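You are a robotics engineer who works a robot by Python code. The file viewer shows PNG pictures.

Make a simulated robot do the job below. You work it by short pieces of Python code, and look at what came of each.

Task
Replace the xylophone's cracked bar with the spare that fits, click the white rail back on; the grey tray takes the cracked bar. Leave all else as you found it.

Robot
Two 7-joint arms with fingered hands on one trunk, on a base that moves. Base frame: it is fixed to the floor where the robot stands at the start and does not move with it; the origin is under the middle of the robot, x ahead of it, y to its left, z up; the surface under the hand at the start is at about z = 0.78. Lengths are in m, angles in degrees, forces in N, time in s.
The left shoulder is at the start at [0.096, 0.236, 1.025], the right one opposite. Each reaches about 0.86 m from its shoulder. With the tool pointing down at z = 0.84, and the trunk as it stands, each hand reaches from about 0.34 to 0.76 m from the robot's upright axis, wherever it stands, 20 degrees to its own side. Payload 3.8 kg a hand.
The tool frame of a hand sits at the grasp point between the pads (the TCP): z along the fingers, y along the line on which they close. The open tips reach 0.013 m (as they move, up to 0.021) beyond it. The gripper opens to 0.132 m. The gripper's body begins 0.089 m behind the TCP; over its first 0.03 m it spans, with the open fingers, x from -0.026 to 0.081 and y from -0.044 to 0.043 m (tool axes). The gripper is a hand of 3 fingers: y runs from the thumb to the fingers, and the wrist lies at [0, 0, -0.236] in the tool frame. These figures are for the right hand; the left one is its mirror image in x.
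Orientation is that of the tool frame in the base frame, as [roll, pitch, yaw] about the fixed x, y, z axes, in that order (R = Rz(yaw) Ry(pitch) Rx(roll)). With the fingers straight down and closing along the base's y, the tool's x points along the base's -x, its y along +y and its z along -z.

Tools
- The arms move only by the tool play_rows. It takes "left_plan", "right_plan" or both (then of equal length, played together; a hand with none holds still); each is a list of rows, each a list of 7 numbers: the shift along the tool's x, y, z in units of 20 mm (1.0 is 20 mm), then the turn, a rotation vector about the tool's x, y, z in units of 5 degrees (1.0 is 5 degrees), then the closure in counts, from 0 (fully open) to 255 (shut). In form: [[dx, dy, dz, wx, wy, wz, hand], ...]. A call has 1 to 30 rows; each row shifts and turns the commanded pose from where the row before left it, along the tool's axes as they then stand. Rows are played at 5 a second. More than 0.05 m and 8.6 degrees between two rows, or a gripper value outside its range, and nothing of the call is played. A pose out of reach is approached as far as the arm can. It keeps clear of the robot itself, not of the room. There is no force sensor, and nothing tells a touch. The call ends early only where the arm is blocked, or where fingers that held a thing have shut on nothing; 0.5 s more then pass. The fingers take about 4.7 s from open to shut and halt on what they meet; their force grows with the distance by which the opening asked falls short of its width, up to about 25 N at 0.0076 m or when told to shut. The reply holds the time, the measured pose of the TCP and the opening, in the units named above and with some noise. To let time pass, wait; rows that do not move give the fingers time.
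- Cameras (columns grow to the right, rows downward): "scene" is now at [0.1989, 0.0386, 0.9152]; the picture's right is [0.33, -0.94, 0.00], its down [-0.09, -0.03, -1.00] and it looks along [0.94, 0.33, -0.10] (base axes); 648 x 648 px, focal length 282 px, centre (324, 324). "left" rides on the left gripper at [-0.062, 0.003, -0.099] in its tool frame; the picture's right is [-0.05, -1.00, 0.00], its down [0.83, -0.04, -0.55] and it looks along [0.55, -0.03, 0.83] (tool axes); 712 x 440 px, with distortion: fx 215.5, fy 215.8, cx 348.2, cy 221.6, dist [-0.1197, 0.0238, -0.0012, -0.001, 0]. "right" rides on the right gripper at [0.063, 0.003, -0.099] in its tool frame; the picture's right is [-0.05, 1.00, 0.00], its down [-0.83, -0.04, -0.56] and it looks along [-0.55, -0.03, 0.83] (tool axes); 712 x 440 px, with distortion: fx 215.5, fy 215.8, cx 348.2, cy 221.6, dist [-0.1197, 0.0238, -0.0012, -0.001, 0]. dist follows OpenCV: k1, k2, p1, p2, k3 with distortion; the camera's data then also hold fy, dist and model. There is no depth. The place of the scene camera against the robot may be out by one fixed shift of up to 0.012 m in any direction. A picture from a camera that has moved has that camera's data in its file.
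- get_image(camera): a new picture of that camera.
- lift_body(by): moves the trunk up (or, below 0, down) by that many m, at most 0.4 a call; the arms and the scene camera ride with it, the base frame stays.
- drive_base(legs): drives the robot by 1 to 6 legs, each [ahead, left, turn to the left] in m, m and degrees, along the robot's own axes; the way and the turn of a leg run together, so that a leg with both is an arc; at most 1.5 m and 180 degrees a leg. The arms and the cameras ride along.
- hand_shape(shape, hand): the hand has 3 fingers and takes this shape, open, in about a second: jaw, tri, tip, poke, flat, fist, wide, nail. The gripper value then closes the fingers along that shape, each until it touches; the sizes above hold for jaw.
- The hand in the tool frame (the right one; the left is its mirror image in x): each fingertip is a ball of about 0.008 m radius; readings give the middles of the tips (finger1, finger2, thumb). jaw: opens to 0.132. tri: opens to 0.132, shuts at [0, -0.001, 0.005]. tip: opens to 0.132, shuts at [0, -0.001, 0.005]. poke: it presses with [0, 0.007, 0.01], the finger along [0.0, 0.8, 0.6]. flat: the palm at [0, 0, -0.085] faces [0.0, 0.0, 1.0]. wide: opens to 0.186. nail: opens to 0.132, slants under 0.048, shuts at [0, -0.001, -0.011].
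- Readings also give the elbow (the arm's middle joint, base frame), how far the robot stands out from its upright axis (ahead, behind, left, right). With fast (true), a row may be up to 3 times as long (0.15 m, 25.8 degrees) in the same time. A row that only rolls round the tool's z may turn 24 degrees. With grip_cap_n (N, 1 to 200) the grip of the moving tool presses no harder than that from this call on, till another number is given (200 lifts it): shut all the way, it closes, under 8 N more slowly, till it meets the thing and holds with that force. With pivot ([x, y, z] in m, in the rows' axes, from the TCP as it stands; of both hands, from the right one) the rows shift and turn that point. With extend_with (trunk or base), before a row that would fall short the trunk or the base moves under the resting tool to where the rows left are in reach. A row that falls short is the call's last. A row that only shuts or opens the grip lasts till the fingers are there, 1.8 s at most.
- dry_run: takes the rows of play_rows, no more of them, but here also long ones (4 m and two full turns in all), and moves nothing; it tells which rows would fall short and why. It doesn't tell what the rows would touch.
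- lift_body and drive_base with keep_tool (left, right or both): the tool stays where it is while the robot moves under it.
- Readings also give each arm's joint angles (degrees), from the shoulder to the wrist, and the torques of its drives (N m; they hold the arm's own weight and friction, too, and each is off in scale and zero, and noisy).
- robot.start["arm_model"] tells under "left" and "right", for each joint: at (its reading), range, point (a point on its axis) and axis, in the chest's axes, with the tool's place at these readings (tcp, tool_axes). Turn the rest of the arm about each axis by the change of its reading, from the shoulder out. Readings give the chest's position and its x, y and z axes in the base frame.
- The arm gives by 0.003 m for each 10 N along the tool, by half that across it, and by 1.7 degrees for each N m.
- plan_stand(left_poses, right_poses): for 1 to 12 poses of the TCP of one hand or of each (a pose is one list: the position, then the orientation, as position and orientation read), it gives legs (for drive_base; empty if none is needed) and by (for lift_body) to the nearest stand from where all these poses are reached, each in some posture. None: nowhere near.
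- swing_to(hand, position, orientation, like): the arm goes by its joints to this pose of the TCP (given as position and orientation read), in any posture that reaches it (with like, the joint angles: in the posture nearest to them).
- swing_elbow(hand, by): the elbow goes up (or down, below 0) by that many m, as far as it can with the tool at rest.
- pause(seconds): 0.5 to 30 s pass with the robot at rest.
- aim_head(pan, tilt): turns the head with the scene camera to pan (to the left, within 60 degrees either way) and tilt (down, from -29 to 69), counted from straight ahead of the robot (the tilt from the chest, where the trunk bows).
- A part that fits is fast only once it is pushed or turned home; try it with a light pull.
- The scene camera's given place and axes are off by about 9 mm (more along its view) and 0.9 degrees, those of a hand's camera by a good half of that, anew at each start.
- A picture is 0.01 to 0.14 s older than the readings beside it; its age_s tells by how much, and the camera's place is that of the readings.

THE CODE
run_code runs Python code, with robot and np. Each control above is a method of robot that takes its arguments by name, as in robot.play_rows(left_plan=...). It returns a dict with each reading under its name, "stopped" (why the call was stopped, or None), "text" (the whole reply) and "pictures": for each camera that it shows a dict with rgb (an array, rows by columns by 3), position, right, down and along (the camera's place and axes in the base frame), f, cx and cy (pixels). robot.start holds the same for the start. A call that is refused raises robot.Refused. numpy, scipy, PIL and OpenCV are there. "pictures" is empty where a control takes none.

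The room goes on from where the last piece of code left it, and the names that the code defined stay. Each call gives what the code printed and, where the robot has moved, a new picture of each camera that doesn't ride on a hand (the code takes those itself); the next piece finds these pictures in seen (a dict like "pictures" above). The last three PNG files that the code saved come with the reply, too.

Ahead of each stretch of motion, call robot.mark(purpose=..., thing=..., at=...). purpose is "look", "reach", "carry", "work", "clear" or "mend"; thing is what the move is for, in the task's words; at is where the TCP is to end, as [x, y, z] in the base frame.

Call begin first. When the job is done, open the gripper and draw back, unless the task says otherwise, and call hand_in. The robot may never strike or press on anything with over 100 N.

Request:
begin()

```text
The code runs in /workdir/runs/start0.
time: 0.0
left_position: [0.4011, 0.3756, 1.0164]
left_orientation: [-180.0, 0.0, -180.0]
left_grip_width: 0.1321
left_shape: jaw
left_fingertips: [[-0.012, 0.0742, 0.0052], [0.0125, 0.0738, 0.0045], [-0.0002, -0.0757, 0.0046]]
left_joint angles: [95.1, 103.5, -29.1, 110.1, -64.1, 115.2, -47.7]
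left_joint torques: [6.8, 7.92, 6.59, -1.8, -0.02, 0.16, -0.22]
left_elbow: [0.1885, 0.5341, 1.1191]
right_position: [0.3691, -0.0519, 0.9336]
right_orientation: [180.0, 0.1, -180.0]
right_grip_width: 0.1316
right_shape: jaw
right_fingertips: [[0.012, 0.074, 0.0047], [-0.0122, 0.0739, 0.0052], [-0.0001, -0.0749, 0.0037]]
right_joint angles: [115.8, 46.9, -48.2, 121.9, 106.2, -110.7, 14.1]
right_joint torques: [14.63, 3.73, 3.36, -2.05, -0.14, -0.01, 0.14]
right_elbow: [0.4072, -0.3256, 1.0558]
trunk travel left (down, up): [-0.328, 0.154]
robot x, y, heading: [0.0022, -0.0023, -0.3]
stands out: [0.487, 0.283, 0.603, 0.394]
chest position: [0.051, -0.0009, 1.028]
chest axes: [[0.8596, 0.0, -0.511], [0.0, 1.0, 0.0], [0.511, 0.0, 0.8596]]
head pan, tilt: [19.3, 5.6]
at 0 s; pictures: scene
```

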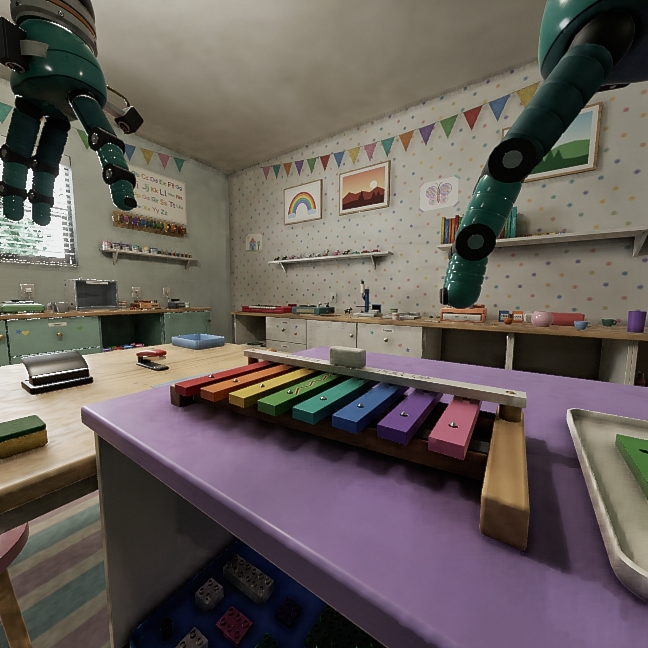

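```python
from PIL import Image
import json
s=robot.start
print({k:v for k,v in s.items() if k not in ('pictures','text')})
def grab(cam,name=None,scale=1):
    r=robot.get_image(camera=cam)
    p=r['pictures'][cam]
    im=Image.fromarray(p['rgb'])
    if scale!=1: im=im.resize((int(im.width*scale),int(im.height*scale)),Image.LANCZOS)
    im.save((name or cam)+'.png')
    return p
pl=grab('left',scale=2);pr=grab('right',scale=2);ps=grab('scene',scale=2)
print({k:v for k,v in pr.items() if k!='rgb'})
print({k:v for k,v in ps.items() if k!='rgb'})
```

```text
{'stopped': None, 'time': 0.0, 'left_position': [0.4011, 0.3756, 1.0164], 'left_orientation': [-180.0, 0.0, -180.0], 'left_grip_width': 0.1321, 'left_shape': 'jaw', 'left_fingertips': [[-0.012, 0.0742, 0.0052], [0.0125, 0.0738, 0.0045], [-0.0002, -0.0757, 0.0046]], 'left_joint angles': [95.1, 103.5, -29.1, 110.1, -64.1, 115.2, -47.7], 'left_joint torques': [6.8, 7.92, 6.59, -1.8, -0.02, 0.16, -0.22], 'left_elbow': [0.1885, 0.5341, 1.1191], 'right_position': [0.3691, -0.0519, 0.9336], 'right_orientation': [180.0, 0.1, -180.0], 'right_grip_width': 0.1316, 'right_shape': 'jaw', 'right_fingertips': [[0.012, 0.074, 0.0047], [-0.0122, 0.0739, 0.0052], [-0.0001, -0.0749, 0.0037]], 'right_joint angles': [115.8, 46.9, -48.2, 121.9, 106.2, -110.7, 14.1], 'right_joint torques': [14.63, 3.73, 3.36, -2.05, -0.14, -0.01, 0.14], 'right_elbow': [0.4072, -0.3256, 1.0558], 'trunk travel left (down, up)': [-0.328, 0.154], 'robot x, y, heading': [0.0022, -0.0023, -0.3], 'stands out': [0.487, 0.283, 0.603, 0.394], 'chest position': [0.051, -0.0009, 1.028], 'chest axes': [[0.8596, 0.0, -0.511], [0.0, 1.0, 0.0], [0.511, 0.0, 0.8596]], 'head pan, tilt': [19.3, 5.6], 'arm_model': {'left': {'at': [95.12, 103.47, -29.06, 110.1, -64.08, 115.16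, -47.67], 'range': [[-66.0, 170.0], [-23.0, 147.0], [-147.0, 147.0], [2.0, 144.0], [-164.0, 164.0], [-115.0, 115.0], [-172.0, 172.0]], 'point': [[0.02, 0.1739, 0.0], [0.0403, 0.2363, 0.0212], [0.0466, 0.3284, 0.0503], [0.0731, 0.5343, 0.1436], [0.1131, 0.4997, 0.2282], [0.1856, 0.3765, 0.3714], [0.2137, 0.3764, 0.3242]], 'axis': [[0.0, -0.9553, -0.2955], [-0.0892, -0.2943, 0.9515], [-0.0646, -0.9516, -0.3004], [0.9121, 0.0658, -0.4046], [-0.3579, 0.6089, -0.7079], [0.5783, 0.7398, 0.3439], [-0.5113, 0.0003, 0.8594]], 'slides': [False, False, False, False, False, False, False], 'tcp': [0.3064, 0.3764, 0.1683], 'tool_axes': [[-0.8594, -0.0008, -0.5113], [-0.0006, 1.0, -0.0006], [0.5113, -0.0003, -0.8594]]}, 'right': {'at': [115.82, 46.94, -48.22, 121.9, 106.21, -110.68, 14.09], 'range': [[-66.0, 170.0], [-23.0, 147.0], [-147.0, 147.0], [2.0, 144.0], [-164.0, 164.0], [-115.0, 115.0], [-172.0, 172.0]], 'point': [[0.02, -0.1739, 0.0], [0.0384, -0.2343, 0.028], [0.114, -0.2693, 0.0771], [0.2916, -0.3261, 0.2075], [0.2761, -0.2356, 0.2464], [0.1999, -0.052, 0.2841], [0.2281, -0.052, 0.2369]], 'axis': [[0.0, -0.9553, 0.2955], [0.4355, -0.266, -0.86], [0.7816, -0.3623, 0.5078], [-0.6224, -0.3967, 0.6747], [-0.3765, 0.9075, 0.1863], [0.8327, 0.2433, 0.4974], [0.5129, -0.0001, -0.8585]], 'slides': [False, False, False, False, False, False, False], 'tcp': [0.3211, -0.052, 0.0812], 'tool_axes': [[-0.8585, 0.0001, -0.5129], [0.0001, 1.0, -0.0001], [0.5129, -0.0001, -0.8585]]}}}
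{'position': array([ 0.3057, -0.0499,  1.0324]), 'right': array([ 5.170e-02,  9.986e-01, -2.000e-04]), 'down': array([ 0.8287, -0.0428,  0.558 ]), 'along': array([ 0.5573, -0.0291, -0.8298]), 'f': 215.5, 'cx': 348.2, 'cy': 221.6, 'fy': 215.8, 'dist': array([-0.1197,  0.0238, -0.0012, -0.001 ,  0.    ]), 'model': 'radial', 'age_s': 0.019}
{'position': array([0.1989, 0.0386, 0.9152]), 'right': array([ 0.3309, -0.9437,  0.    ]), 'down': array([-0.0914, -0.0321, -0.9953]), 'along': array([ 0.9392,  0.3294, -0.0969]), 'f': 282.1, 'cx': 324.0, 'cy': 324.0, 'age_s': 0.025}
at 0 s; pictures: left.png, right.png, scene.png
```

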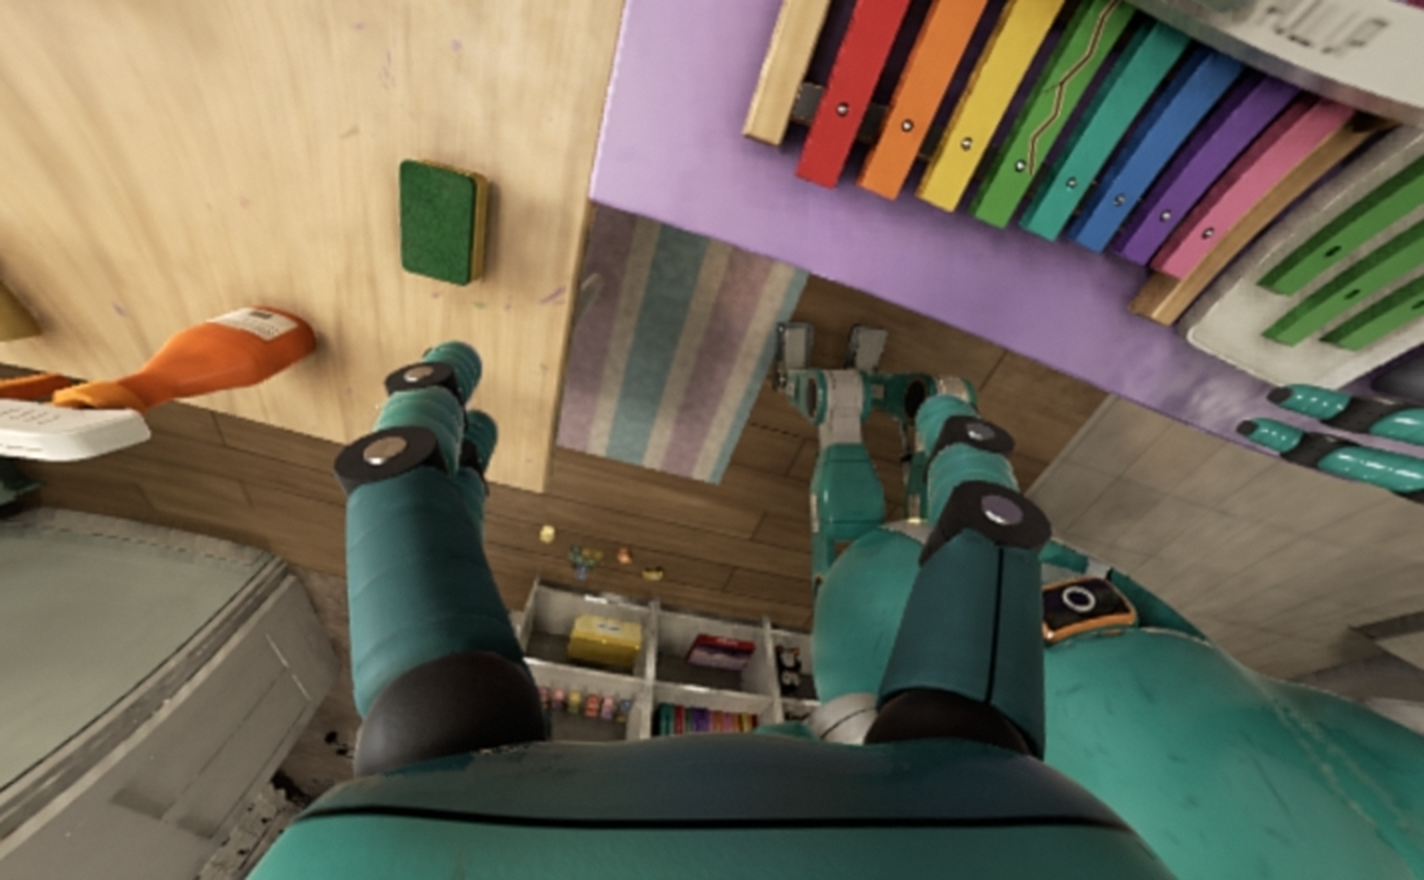

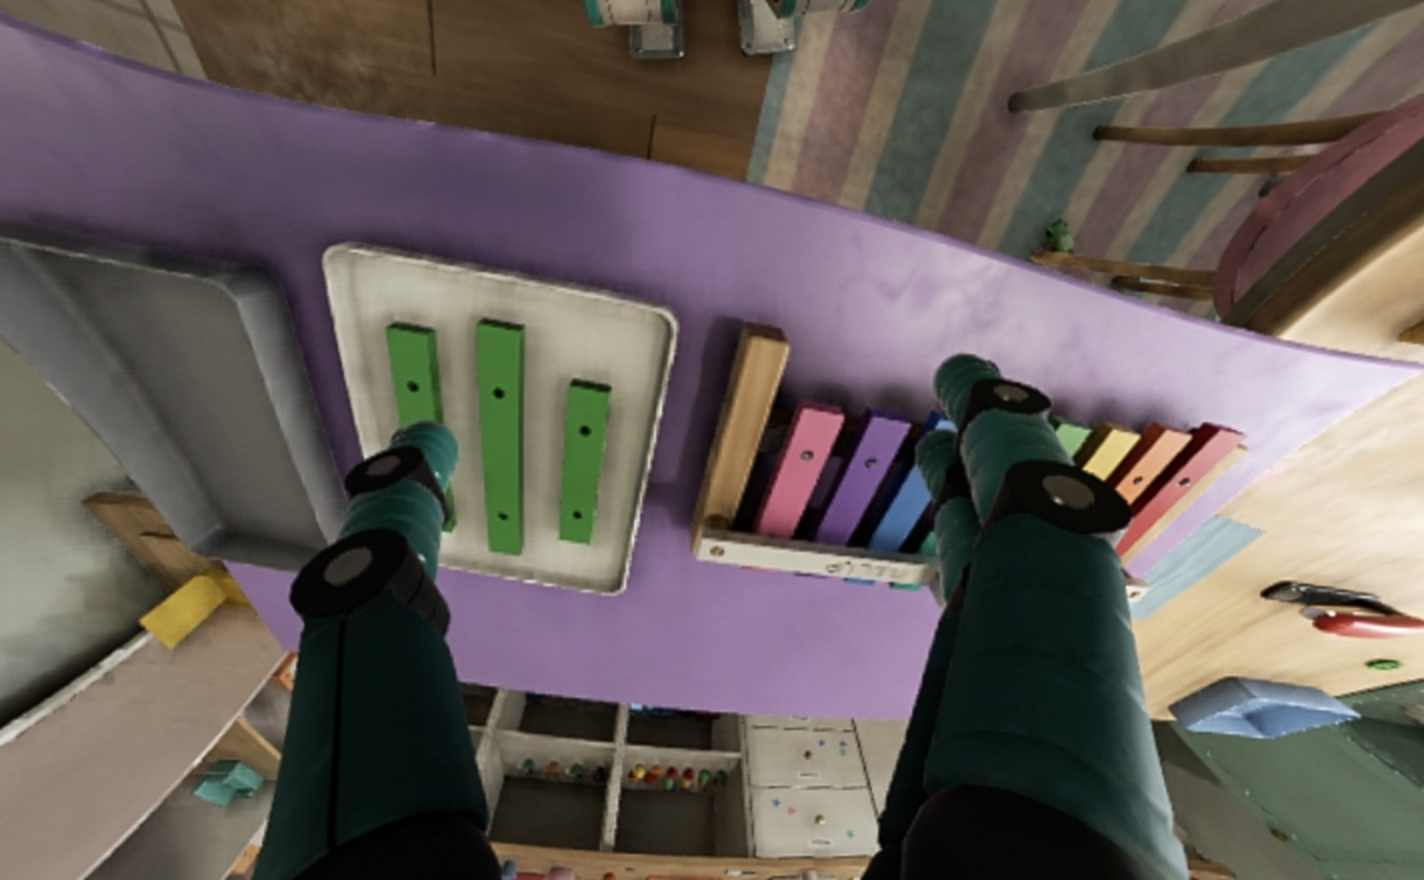

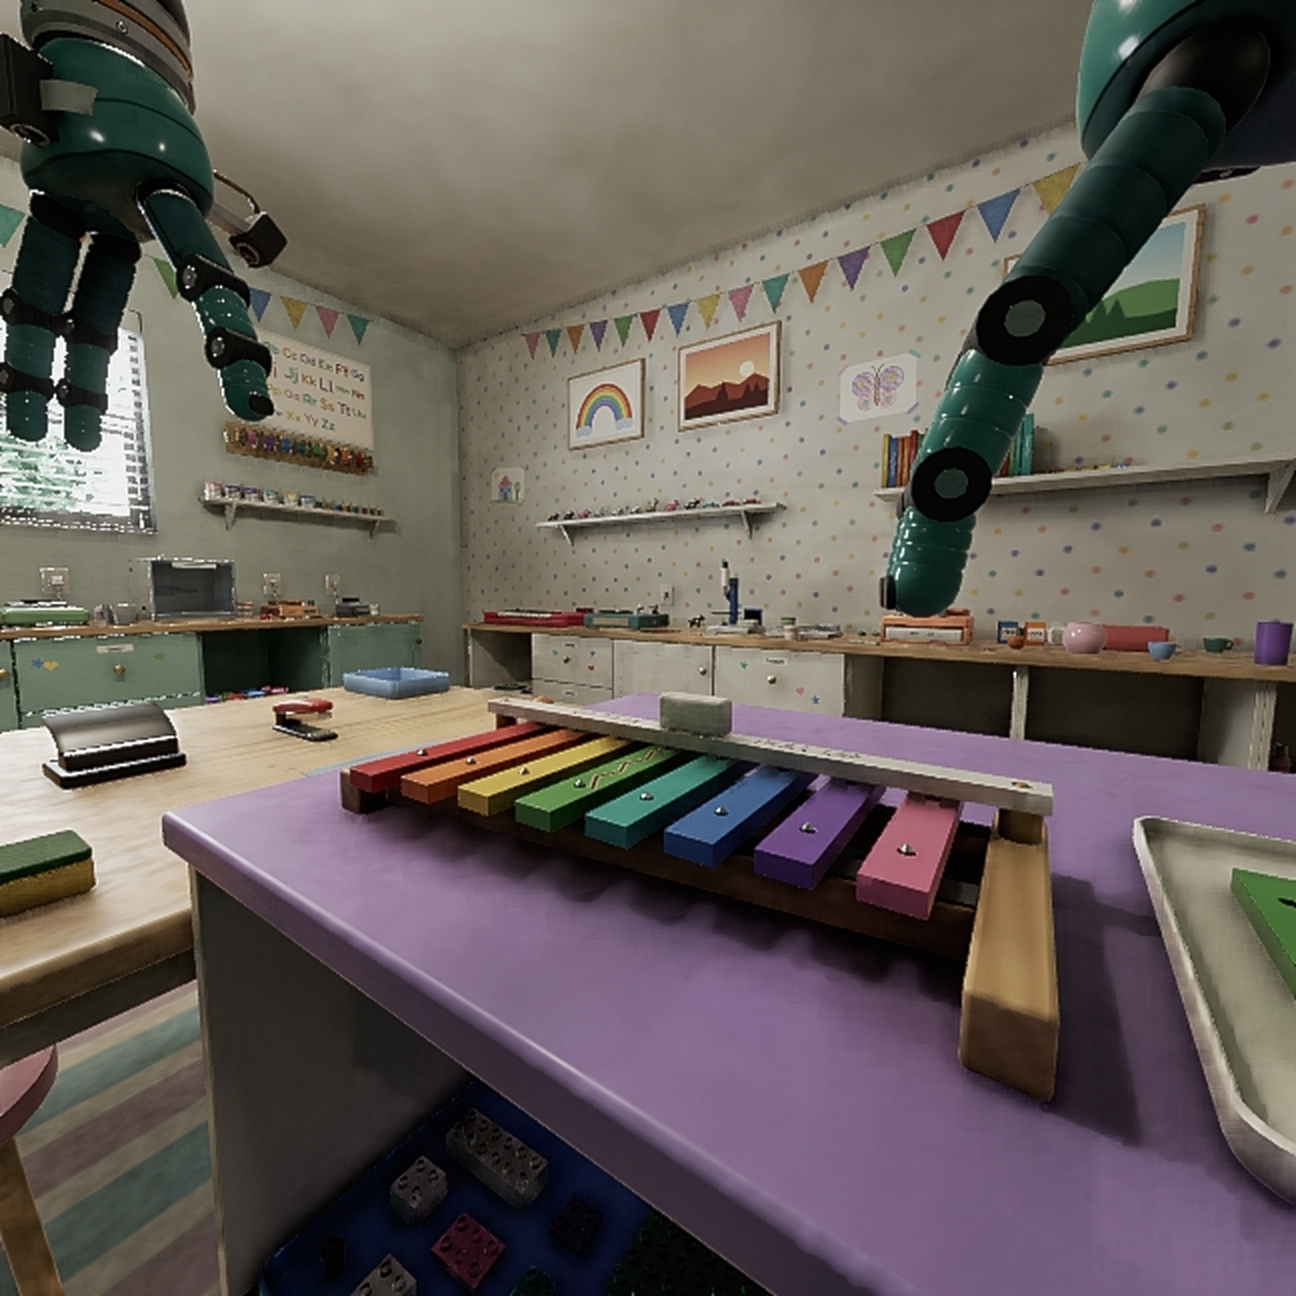

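```python
import cv2
from scipy.spatial.transform import Rotation as Rot
from PIL import ImageDraw
def Kof(p): return np.array([[p['f'],0,p['cx']],[0,p.get('fy',p['f']),p['cy']],[0,0,1.]])
def Rof(p): return np.array([p['right'],p['down'],p['along']])
def proj(p,X):
    X=np.atleast_2d(np.array(X,float)); c=(X-np.array(p['position']))@Rof(p).T
    z=np.where(c[:,2]>1e-4,c[:,2],np.nan)
    x=c[:,0]/z;y=c[:,1]/z
    if 'dist' in p:
        k1,k2,p1,p2,k3=p['dist'];r2=x*x+y*y
        d=1+k1*r2+k2*r2*r2+k3*r2**3
        x,y=x*d+2*p1*x*y+p2*(r2+2*x*x),y*d+p1*(r2+2*y*y)+2*p2*x*y
    return np.stack([p['f']*x+p['cx'],p.get('fy',p['f'])*y+p['cy']],1)
def ray(p,u,v):
    if 'dist' in p:
        q=cv2.undistortPointsIter(np.array([[[u,v]]],float),Kof(p),np.array(p['dist'],float),None,None,(cv2.TERM_CRITERIA_COUNT|cv2.TERM_CRITERIA_EPS,200,1e-10))[0,0]
    else: q=[(u-p['cx'])/p['f'],(v-p['cy'])/p['f']]
    d=Rof(p).T@np.array([q[0],q[1],1.]);return d/np.linalg.norm(d)
def onz(p,u,v,z):
    d=ray(p,u,v);o=np.array(p['position']);return o+d*(z-o[2])/d[2]
def tri(obs):
    A=np.zeros((3,3));b=np.zeros(3)
    for p,u,v in obs:
        d=ray(p,u,v);M=np.eye(3)-np.outer(d,d);A+=M;b+=M@np.array(p['position'])
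    X=np.linalg.solve(A,b)
    return X,[np.round(proj(p,X)[0]-[u,v],1) for p,u,v in obs]
def ortho(p,z,xr,yr,res=0.0005,name=None,grid=0.05):
    # up = +x, left = +y
    xs=np.arange(xr[1],xr[0],-res);ys=np.arange(yr[1],yr[0],-res)
    XX,YY=np.meshgrid(xs,ys,indexing='ij')
    uv=proj(p,np.stack([XX.ravel(),YY.ravel(),np.full(XX.size,z)],1))
    uv=np.nan_to_num(uv,nan=-10).astype(np.float32)
    im=cv2.remap(p['rgb'],uv[:,0].reshape(XX.shape),uv[:,1].reshape(XX.shape),cv2.INTER_CUBIC)
    I=Image.fromarray(im);D=ImageDraw.Draw(I)
    if grid:
        for x in np.arange(np.ceil(xr[0]/grid)*grid,xr[1],grid):
            r=(xr[1]-x)/res;D.line([(0,r),(12,r)],fill=(255,255,0));D.text((14,r-5),'%.2f'%x,fill=(255,255,0))
            for y in np.arange(np.ceil(yr[0]/grid)*grid,yr[1],grid):
                c=(yr[1]-y)/res;D.line([(c-3,r),(c+3,r)],fill=(255,255,0));D.line([(c,r-3),(c,r+3)],fill=(255,255,0))
        for y in np.arange(np.ceil(yr[0]/grid)*grid,yr[1],grid):
            c=(yr[1]-y)/res;D.line([(c,0),(c,12)],fill=(255,255,0));D.text((c-10,14),'%.2f'%y,fill=(255,255,0))
    if name:I.save(name+'.png')
    return I
def crop(p,box,scale,name=None,pts=None,ticks=10):
    x0,y0,x1,y1=box
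    I=Image.fromarray(p['rgb']).crop(box).resize(((x1-x0)*scale,(y1-y0)*scale),Image.BICUBIC)
    D=ImageDraw.Draw(I)
    for x in range(int(np.ceil(x0/ticks)*ticks),x1,ticks):
        c=(x-x0+.5)*scale;D.line([(c,0),(c,8)],fill=(255,255,0));D.text((c-8,9),str(x),fill=(255,255,0))
    for y in range(int(np.ceil(y0/ticks)*ticks),y1,ticks):
        c=(y-y0+.5)*scale;D.line([(0,c),(8,c)],fill=(255,255,0));D.text((10,c-5),str(y),fill=(255,255,0))
    if pts is not None:
        for u,v in pts:
            if np.isnan(u): continue
            a=(u-x0+.5)*scale;b=(v-y0+.5)*scale;D.line([(a-5,b),(a+5,b)],fill=(255,0,0));D.line([(a,b-5),(a,b+5)],fill=(255,0,0))
    if name:I.save(name+'.png')
    return I
ortho(pr,0.79,(0.2,0.7),(-0.45,0.4),0.0006,'o_r')
ortho(pl,0.815,(0.25,0.6),(-0.2,0.45),0.0005,'o_l')
crop(ps,(160,330,540,560),4,'c_s',ticks=20)
```

```text
at 0 s; pictures: o_r.png, o_l.png, c_s.png
```

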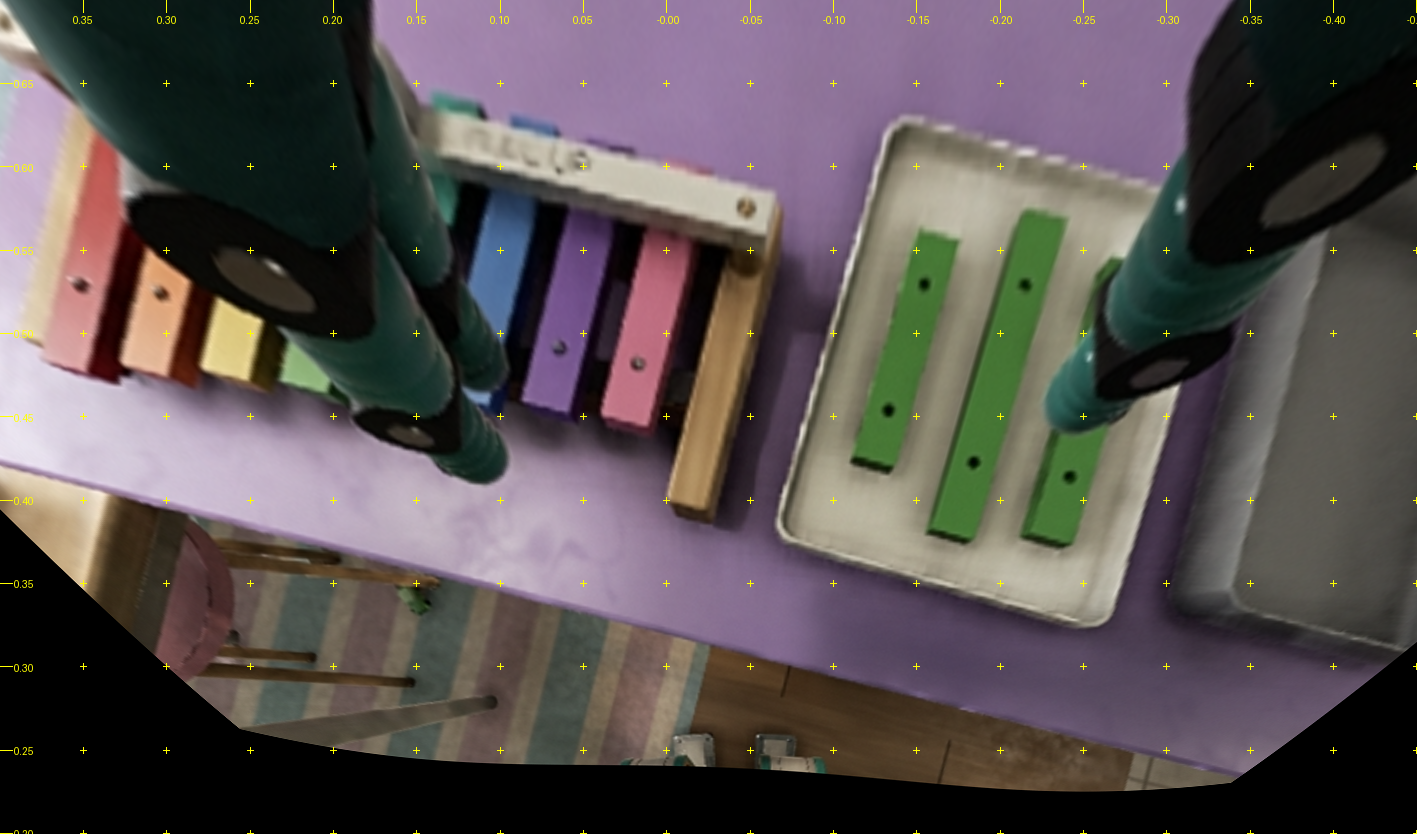

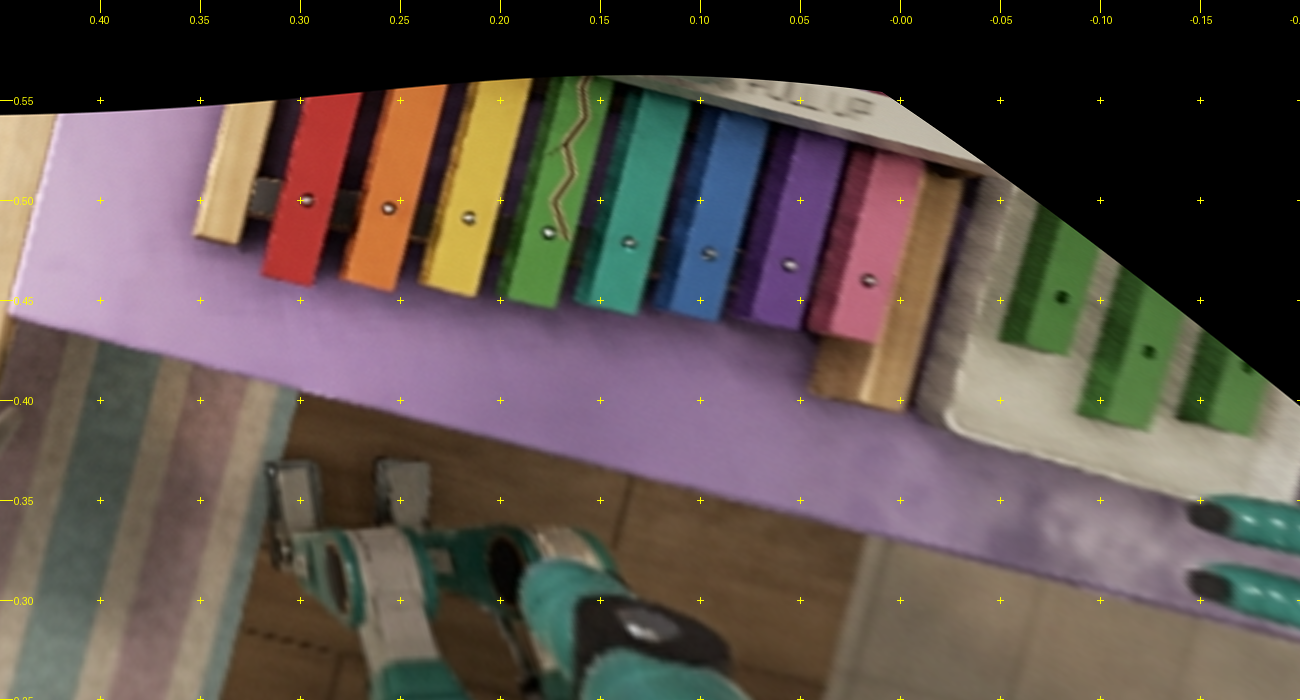

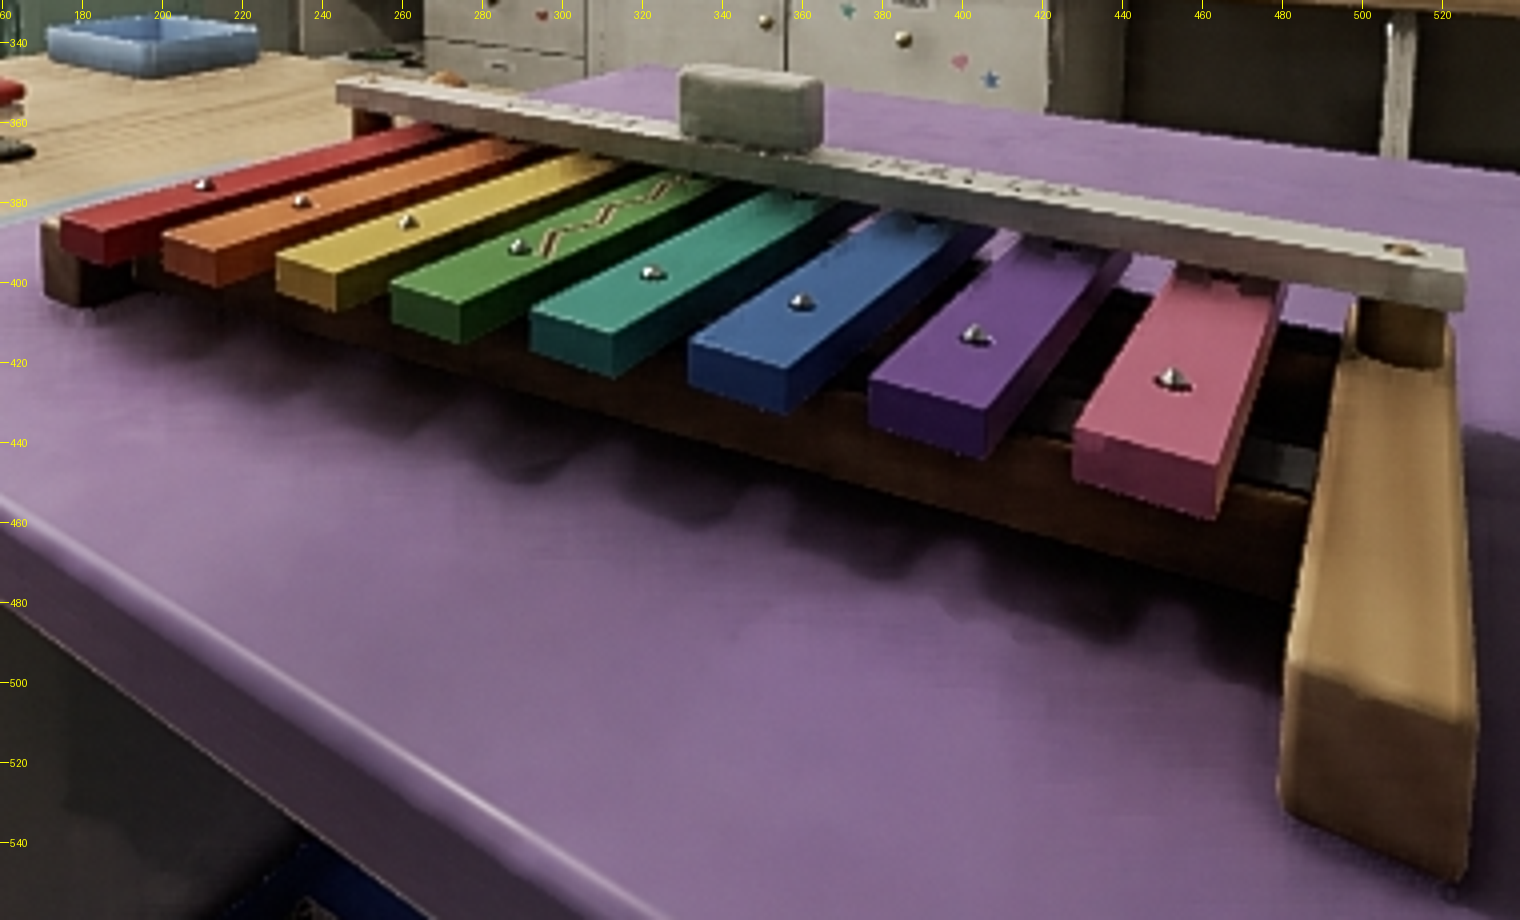

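```python
def avg(cam,n=5):
    rs=[robot.get_image(camera=cam) for _ in range(n)]
    P=[r['pictures'][cam] for r in rs]
    p=dict(P[-1])
    p['rgb']=np.clip(np.mean([q['rgb'].astype(float) for q in P],0)+.5,0,255).astype(np.uint8)
    for k in ('position','right','down','along'): p[k]=np.mean([q[k] for q in P],0)
    U,_,Vt=np.linalg.svd(Rof(p));R=U@Vt
    p['right'],p['down'],p['along']=R
    p['cam']=cam;p['reply']={k:v for k,v in rs[-1].items() if k!='pictures'}
    return p
V={}
V['l0']=avg('left');V['r0']=avg('right');V['s0']=avg('scene')
print(V['l0']['reply'])
crop(V['l0'],(360,0,712,190),4,'a')
crop(V['r0'],(330,150,480,310),8,'b')
crop(V['r0'],(170,140,330,300),8,'c')
```

```text
{'stopped': None, 'text': 'taken', 'taken': ''}
at 0 s; pictures: a.png, b.png, c.png
```

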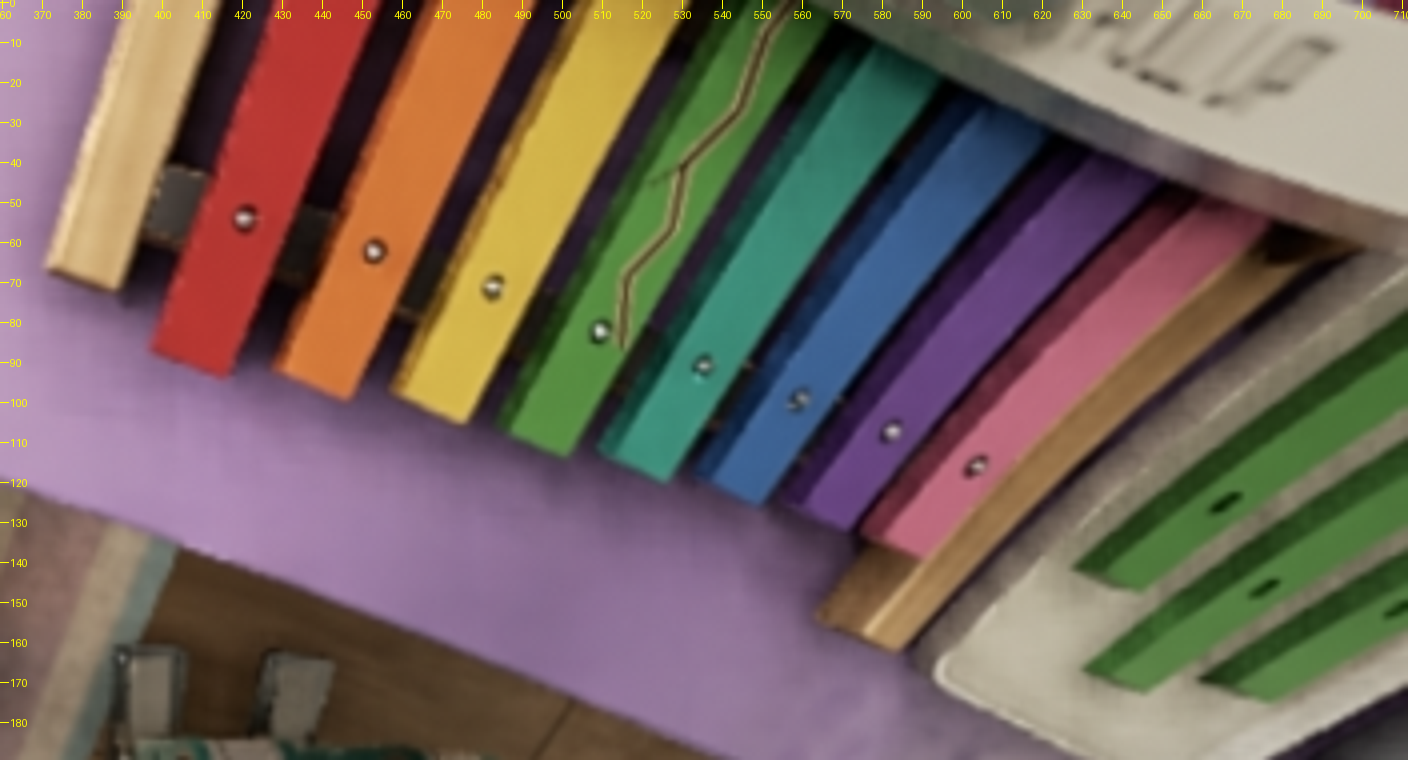

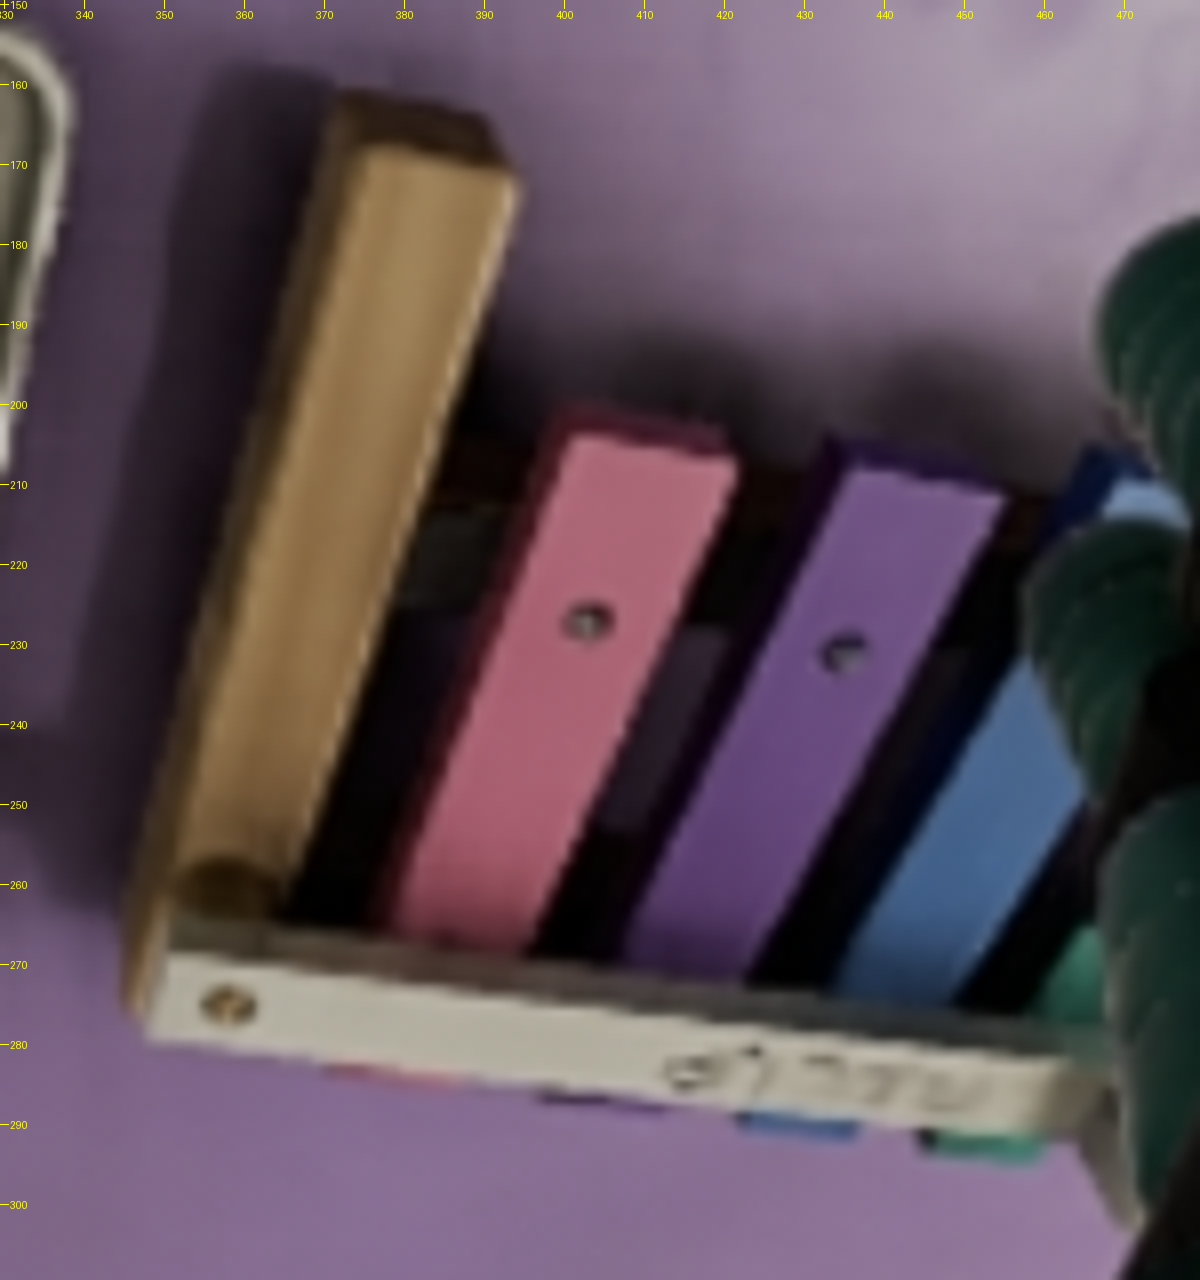

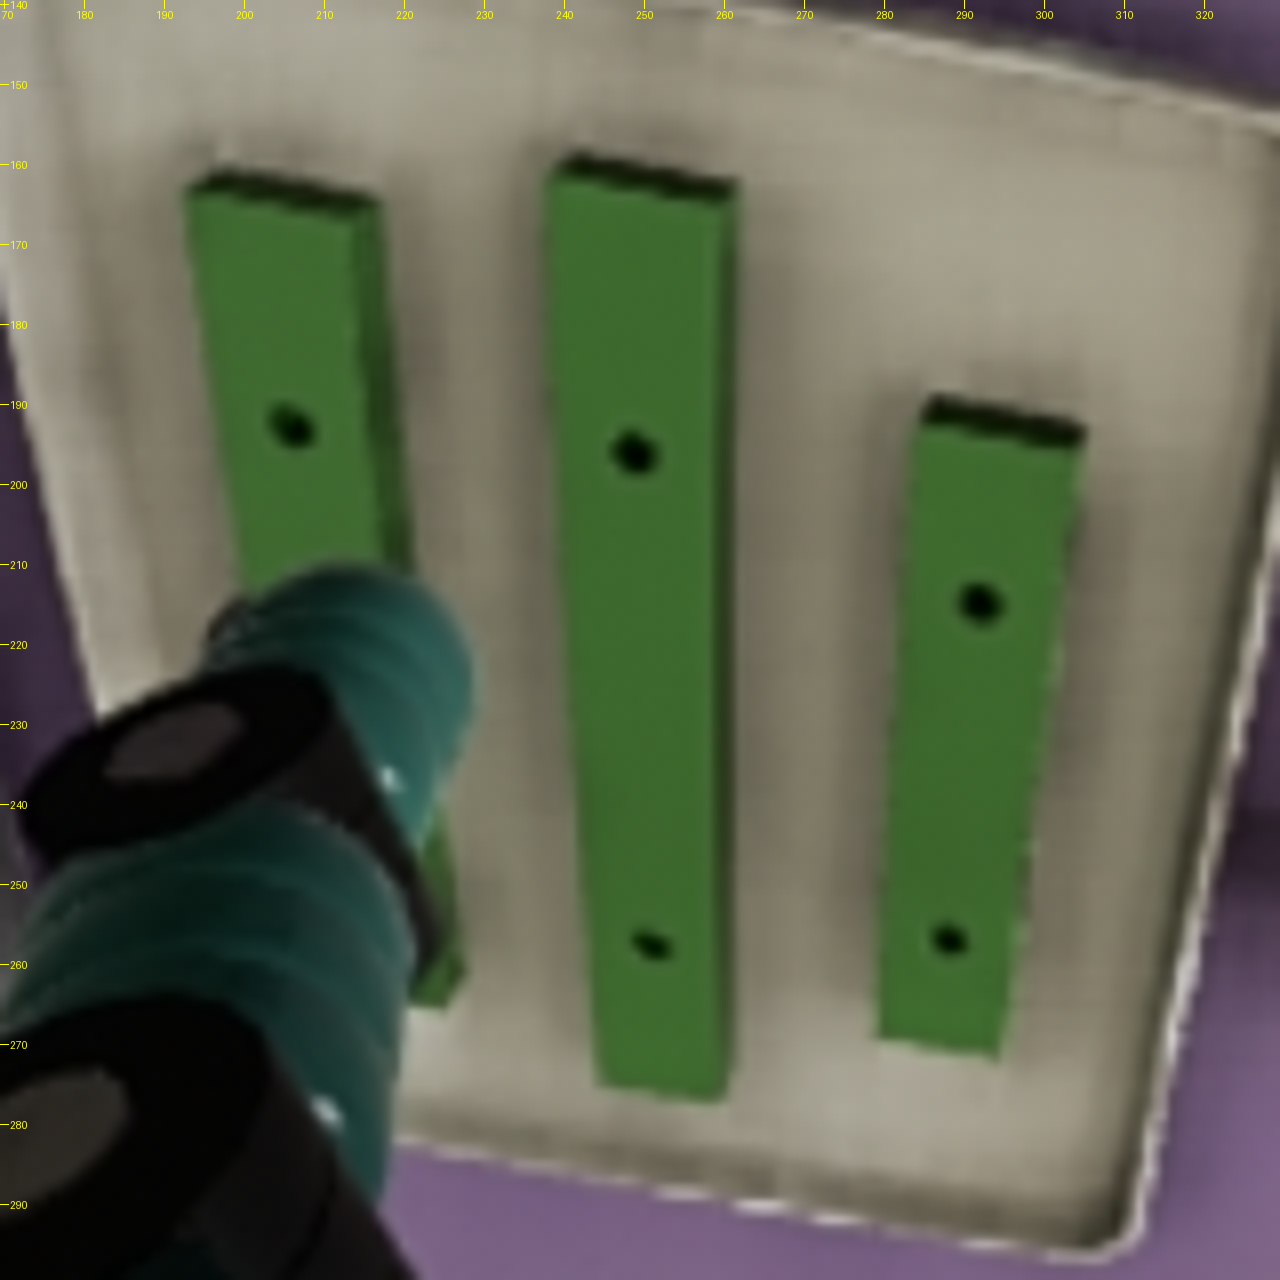

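```python
from scipy.optimize import least_squares
np.set_printoptions(precision=4,suppress=True,linewidth=160)
OBS={}
def add(view,box,scale,d,sig=0.4):
    for k,(a,b) in d.items(): OBS[(view,k)]=(box[0]+a/scale-.5,box[1]+b/scale-.5,sig)
add('l0',(360,0),4,{'h0':(245,219),'h1':(374,251),'h2':(493,287),'h3':(600,331),'h4':(703,366),'h5':(799,399),'h6':(892,431),'h7':(976,466),
 'fl0':(150,349),'fr0':(228,379),'fl1':(277,371),'fr1':(349,401),'fl2':(397,396),'fr2':(465,425),'fl3':(506,433),'fr3':(568,459),'fl4':(611,459),'fr4':(667,484),'fl5':(709,482),'fr5':(760,507),'fl6':(803,511),'fr6':(851,533),'fl7':(881,539),'fr7':(924,560),
 'Sf':(1226,502),'Lf':(1264,588),'Mf':(1397,609)})
add('r0',(330,150),8,{'h7':(589,621),'h6':(845,653),'fr7':(571,433),'fl7':(739,457),'fr6':(850,466),'fl6':(1006,492),'dR':(229,1004),'rfR':(169,952),'rbR':(146,1038)})
add('r0',(170,140),8,{'Sf':(981,605),'Sb':(949,940),'Lf':(635,453),'Lb':(652,945),'Mf':(292,427)})
add('r0',(0,0),2,{'h0':(1185,481),'h1':(1138,480)},0.6)
add('s0',(160,330),4,{'h0':(204,187),'h1':(302,204),'h2':(407,224),'h3':(519,249),'h4':(653,275),'h5':(802,304),'h6':(976,338),'h7':(1173,382),
 'fl0':(61,224),'fr0':(104,234),'fl1':(163,240),'fr1':(215,251),'fl2':(277,258),'fr2':(333,271),'fl3':(392,287),'fr3':(460,302),'fl4':(531,313),'fr4':(612,331),'fl5':(689,341),'fr5':(787,364),'fl6':(870,379),'fr6':(986,406),'fl7':(1074,429),'fr7':(1216,462),
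 'dR':(1403,250),'dL':(372,79),'rfR':(1466,272),'rbR':(1464,250),'rfL':(337,84)})
CAL={c:np.zeros(6) for c in ('left','right','scene')}
def cor(p,cal=None):
    c=(CAL if cal is None else cal)[p['cam']];R=Rof(p);q=dict(p)
    q['position']=np.array(p['position'])+R.T@c[:3]
    R2=(R.T@Rot.from_rotvec(c[3:]).as_matrix()).T
    q['right'],q['down'],q['along']=R2
    return q
def BA(extra=None,verbose=True):
    names=sorted({k for v,k in OBS if sum(1 for vv,kk in OBS if kk==k)>=2})
    X0=np.array([tri([(cor(V[v]),*OBS[(v,k)][:2]) for v,k in OBS if k==n])[0] for n in names])
    cams=list(CAL)
    byv={}
    for (v,k),o in OBS.items():
        if k in names: byv.setdefault(v,[]).append((names.index(k),*o))
    byv={v:np.array(a) for v,a in byv.items()}
    def f(x):
        cal={c:x[6*i:6*i+6] for i,c in enumerate(cams)};X=x[18:].reshape(-1,3);r=[]
        for v,a in byv.items():
            r.append(((proj(cor(V[v],cal),X[a[:,0].astype(int)])-a[:,1:3])/a[:,3:4]).ravel())
        for c in cams:
            k=1 if c=='scene' else .55
            r.append(cal[c][:3]/(0.007*k if c=='scene' else 0.003));r.append(cal[c][3:]/np.radians(.55*k))
        if extra: r.append(extra(dict(zip(names,X)),cal))
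        return np.concatenate(r)
    s=least_squares(f,np.concatenate([np.concatenate([CAL[c] for c in cams]),X0.ravel()]),x_scale=1e-3,loss='soft_l1',f_scale=2)
    for i,c in enumerate(cams): CAL[c]=s.x[6*i:6*i+6]
    P=dict(zip(names,s.x[18:].reshape(-1,3)))
    sd=np.sqrt(np.diag(np.linalg.pinv(s.jac.T@s.jac)))
    if verbose:
        print('cost',s.cost,len(s.fun))
        for i,c in enumerate(cams): print(c,CAL[c][:3]*1e3,np.degrees(CAL[c][3:]),'sd',sd[6*i:6*i+3]*1e3)
        for i,n in enumerate(names): print(n,P[n],sd[18+3*i:21+3*i]*1e3,{v:tuple(np.round(proj(cor(V[v]),P[n])[0]-OBS[(v,k)][:2],1).tolist()) for v,k in OBS if k==n})
    return P
def ex0(P,cal):
    z=np.array([P[k][2] for k in P if k[:2] in('fl','fr')])
    return (z-z.mean())/0.0003
P=BA(ex0)
for i in range(8): print(i,np.linalg.norm(P['fl%d'%i]-P['fr%d'%i]),np.linalg.norm((P['fl%d'%i]+P['fr%d'%i])/2-P['h%d'%i]))
```

```text
cost 36.70937882267799 170
left [-0.5099  3.222  -1.7926] [-0.0391  0.4152  0.2243] sd [2.8862 2.8293 2.709 ]
right [ 0.2854 -2.6282  4.4018] [ 0.1089 -0.0398  0.2535] sd [2.7972 2.6586 2.9307]
scene [ 7.02   -8.9654  5.8214] [ 0.081  -0.2778 -0.2811] sd [2.5855 3.3417 3.0126]
Lf [ 0.419  -0.1803  0.7907] [3.1263 4.5084 4.3553] {'l0': (-0.0, 0.0), 'r0': (-0.0, 0.1)}
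Mf [ 0.4103 -0.2366  0.79  ] [3.206  5.5303 4.6675] {'l0': (0.1, -0.1), 'r0': (0.1, -0.2)}
Sf [ 0.4494 -0.1302  0.7917] [3.1373 3.7934 4.1273] {'l0': (-0.0, 0.0), 'r0': (-0.0, 0.1)}
dR [ 0.5228 -0.048   0.8314] [3.8198 3.     3.7222] {'r0': (0.1, 0.1), 's0': (0.1, 0.0)}
fl0 [0.4614 0.3169 0.8168] [2.8299 2.6373 3.5641] {'l0': (0.2, 0.0), 's0': (-0.2, -0.9)}
fl1 [0.4589 0.2757 0.8168] [2.802  2.4385 3.5578] {'l0': (0.3, -0.0), 's0': (-0.3, -0.5)}
fl2 [0.4561 0.2341 0.817 ] [2.788  2.3164 3.5522] {'l0': (0.7, -0.2), 's0': (-0.6, -0.1)}
fl3 [0.4492 0.1928 0.8168] [2.7684 2.2158 3.5517] {'l0': (0.6, 0.0), 's0': (-0.4, -0.3)}
fl4 [0.4458 0.1515 0.8169] [2.7712 2.18   3.5498] {'l0': (0.4, 0.1), 's0': (-0.2, -0.2)}
fl5 [0.4431 0.1104 0.817 ] [2.7855 2.2139 3.5505] {'l0': (0.3, 0.1), 's0': (-0.2, -0.0)}
fl6 [0.4383 0.0685 0.8172] [2.7857 2.3041 3.5507] {'l0': (-0.4, -0.2), 'r0': (-0.4, -0.4), 's0': (0.0, -0.4)}
fl7 [0.4313 0.0281 0.8167] [2.7957 2.4576 3.5576] {'l0': (-0.1, 0.5), 'r0': (0.1, 0.1), 's0': (0.1, -0.5)}
fr0 [0.4547 0.2921 0.8172] [2.8029 2.5316 3.5533] {'l0': (-0.6, 0.3), 's0': (0.6, 0.2)}
fr1 [0.4526 0.2511 0.8174] [2.7775 2.3409 3.5545] {'l0': (-0.2, -0.1), 's0': (0.2, 0.5)}
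fr2 [0.4499 0.2103 0.8176] [2.7692 2.2477 3.5573] {'l0': (-0.6, -0.1), 's0': (0.4, 0.7)}
fr3 [0.444  0.1693 0.8174] [2.7613 2.187  3.5493] {'l0': (-0.5, -0.1), 's0': (0.3, 0.3)}
fr4 [0.4408 0.128  0.8174] [2.7732 2.1908 3.5491] {'l0': (-0.3, -0.2), 's0': (0.2, 0.3)}
fr5 [0.4377 0.0863 0.8173] [2.7923 2.2611 3.5512] {'l0': (0.0, -0.2), 's0': (-0.1, 0.3)}
fr6 [0.4332 0.0444 0.8173] [2.7841 2.3872 3.5521] {'l0': (-0.7, -0.3), 'r0': (0.0, 0.0), 's0': (0.3, 0.0)}
fr7 [0.4261 0.0039 0.8168] [2.7994 2.5796 3.5571] {'l0': (0.4, 0.3), 'r0': (0.5, 0.2), 's0': (0.1, 0.0)}
h0 [0.4982 0.295  0.8195] [2.9461 2.5405 3.6165] {'l0': (-0.1, 0.1), 'r0': (0.0, 0.1), 's0': (0.2, -0.0)}
h1 [0.4944 0.254  0.8191] [2.9133 2.3675 3.5951] {'l0': (-0.0, 0.0), 'r0': (0.1, 0.2), 's0': (0.0, 0.1)}
h2 [0.4897 0.2133 0.8187] [2.8899 2.2533 3.5889] {'l0': (0.0, -0.0), 's0': (-0.0, 0.0)}
h3 [0.4825 0.1729 0.8183] [2.8698 2.1968 3.5793] {'l0': (0.0, -0.0), 's0': (-0.0, 0.0)}
h4 [0.4774 0.1315 0.8178] [2.8708 2.2037 3.5798] {'l0': (0.1, -0.0), 's0': (-0.1, 0.1)}
h5 [0.4722 0.0906 0.8175] [2.8814 2.2696 3.5838] {'l0': (0.1, 0.0), 's0': (-0.1, 0.1)}
h6 [0.4664 0.0491 0.8174] [2.8937 2.3893 3.5855] {'l0': (0.2, -0.0), 'r0': (-0.2, -0.2), 's0': (-0.2, -0.0)}
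h7 [0.4585 0.0085 0.817 ] [2.9094 2.5703 3.5984] {'l0': (0.1, 0.1), 'r0': (-0.1, 0.0), 's0': (-0.1, 0.0)}
rbR [ 0.5306 -0.0628  0.8308] [4.0135 3.1366 3.7743] {'r0': (-0.3, -0.1), 's0': (-0.1, -0.1)}
rfR [ 0.5098 -0.0574  0.8315] [3.6724 3.0585 3.6826] {'r0': (0.1, 0.1), 's0': (0.1, 0.0)}
0 0.025726464371543432 0.04133245846299706
1 0.025373603706730367 0.03984205286950666
2 0.02464283401913673 0.037781755893630746
3 0.024119592159097047 0.036823476527801886
4 0.024045761498846147 0.035146311841643185
5 0.024665853879388973 0.032689431373654904
6 0.02459713208085351 0.03158609880863153
7 0.02472005597440503 0.030657754901230783
at 0 s; pictures: none, as the robot has not moved
```

```python
s0=cor(V['s0']);r0=cor(V['r0']);l0=cor(V['l0'])
def cp(box,scale,a,b): return (box[0]+a/scale-.5,box[1]+b/scale-.5)
for n,pts in {'S':[(920,420),(1082,451),(876,1036),(998,1058)],'L':[(547,174),(722,204),(597,1086),(720,1105)],'M':[(184,190),(352,219),(445,1010)]}.items():
    Q=[onz(r0,*cp((170,140),8,*q),0.791) for q in pts];print(n,Q,np.linalg.norm(Q[1]-Q[-1]),np.linalg.norm(Q[0]-Q[1]))
for a,b in (('Sf','Sb'),('Lf','Lb')): print(a,np.linalg.norm(onz(r0,*OBS[('r0',a)][:2],.791)-onz(r0,*OBS[('r0',b)][:2],.791)))
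print('rail front edge',[onz(r0,*cp((330,150),8,*q),0.8314) for q in [(169,952),(600,1003),(1050,1058)]])
print('rail back edge',[onz(r0,*cp((330,150),8,*q),0.8314) for q in [(146,1038),(600,1094),(1050,1137)]])
print('teal back',[onz(r0,*cp((330,150),8,*q),0.817) for q in [(935,1157),(1037,1165)]],'blue back',[onz(r0,*cp((330,150),8,*q),0.817) for q in [(748,1130),(858,1141)]])
print('foot',onz(s0,*cp((160,330),4,1462,882),.78),onz(r0,*cp((330,150),8,335,92),.78))
crop(s0,(300,335,400,395),14,'a',ticks=5)
crop(s0,(225,335,315,395),14,'b',ticks=5)
crop(r0,(530,200,640,320),10,'c')
```

```text
S [array([ 0.4162, -0.1333,  0.791 ]), array([ 0.4231, -0.1092,  0.791 ]), array([ 0.5477, -0.1722,  0.791 ]), array([ 0.5548, -0.1489,  0.791 ])] 0.13757766279565645 0.025013377878922202
L [array([ 0.3738, -0.1798,  0.791 ]), array([ 0.3803, -0.155 ,  0.791 ]), array([ 0.5607, -0.2355,  0.791 ]), array([ 0.5669, -0.2106,  0.791 ])] 0.1946603134260348 0.025653497305316363
M [array([ 0.3708, -0.2375,  0.791 ]), array([ 0.3777, -0.2123,  0.791 ]), array([ 0.5382, -0.2604,  0.791 ])] 0.16757615180731433 0.02609263089265922
Sf 0.07604312124288162
Lf 0.10747570151145355
rail front edge [array([ 0.5098, -0.0575,  0.8314]), array([0.5269, 0.0139, 0.8314]), array([0.5492, 0.0979, 0.8314])]
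rail back edge [array([ 0.5302, -0.0624,  0.8314]), array([0.5506, 0.0163, 0.8314]), array([0.5721, 0.1041, 0.8314])]
teal back [array([0.5952, 0.0922, 0.817 ]), array([0.6006, 0.115 , 0.817 ])] blue back [array([0.5823, 0.0517, 0.817 ]), array([0.5881, 0.0749, 0.817 ])]
foot [ 0.386  -0.0249  0.78  ] [ 0.3876 -0.0265  0.78  ]
at 0 s; pictures: a.png, b.png, c.png
```

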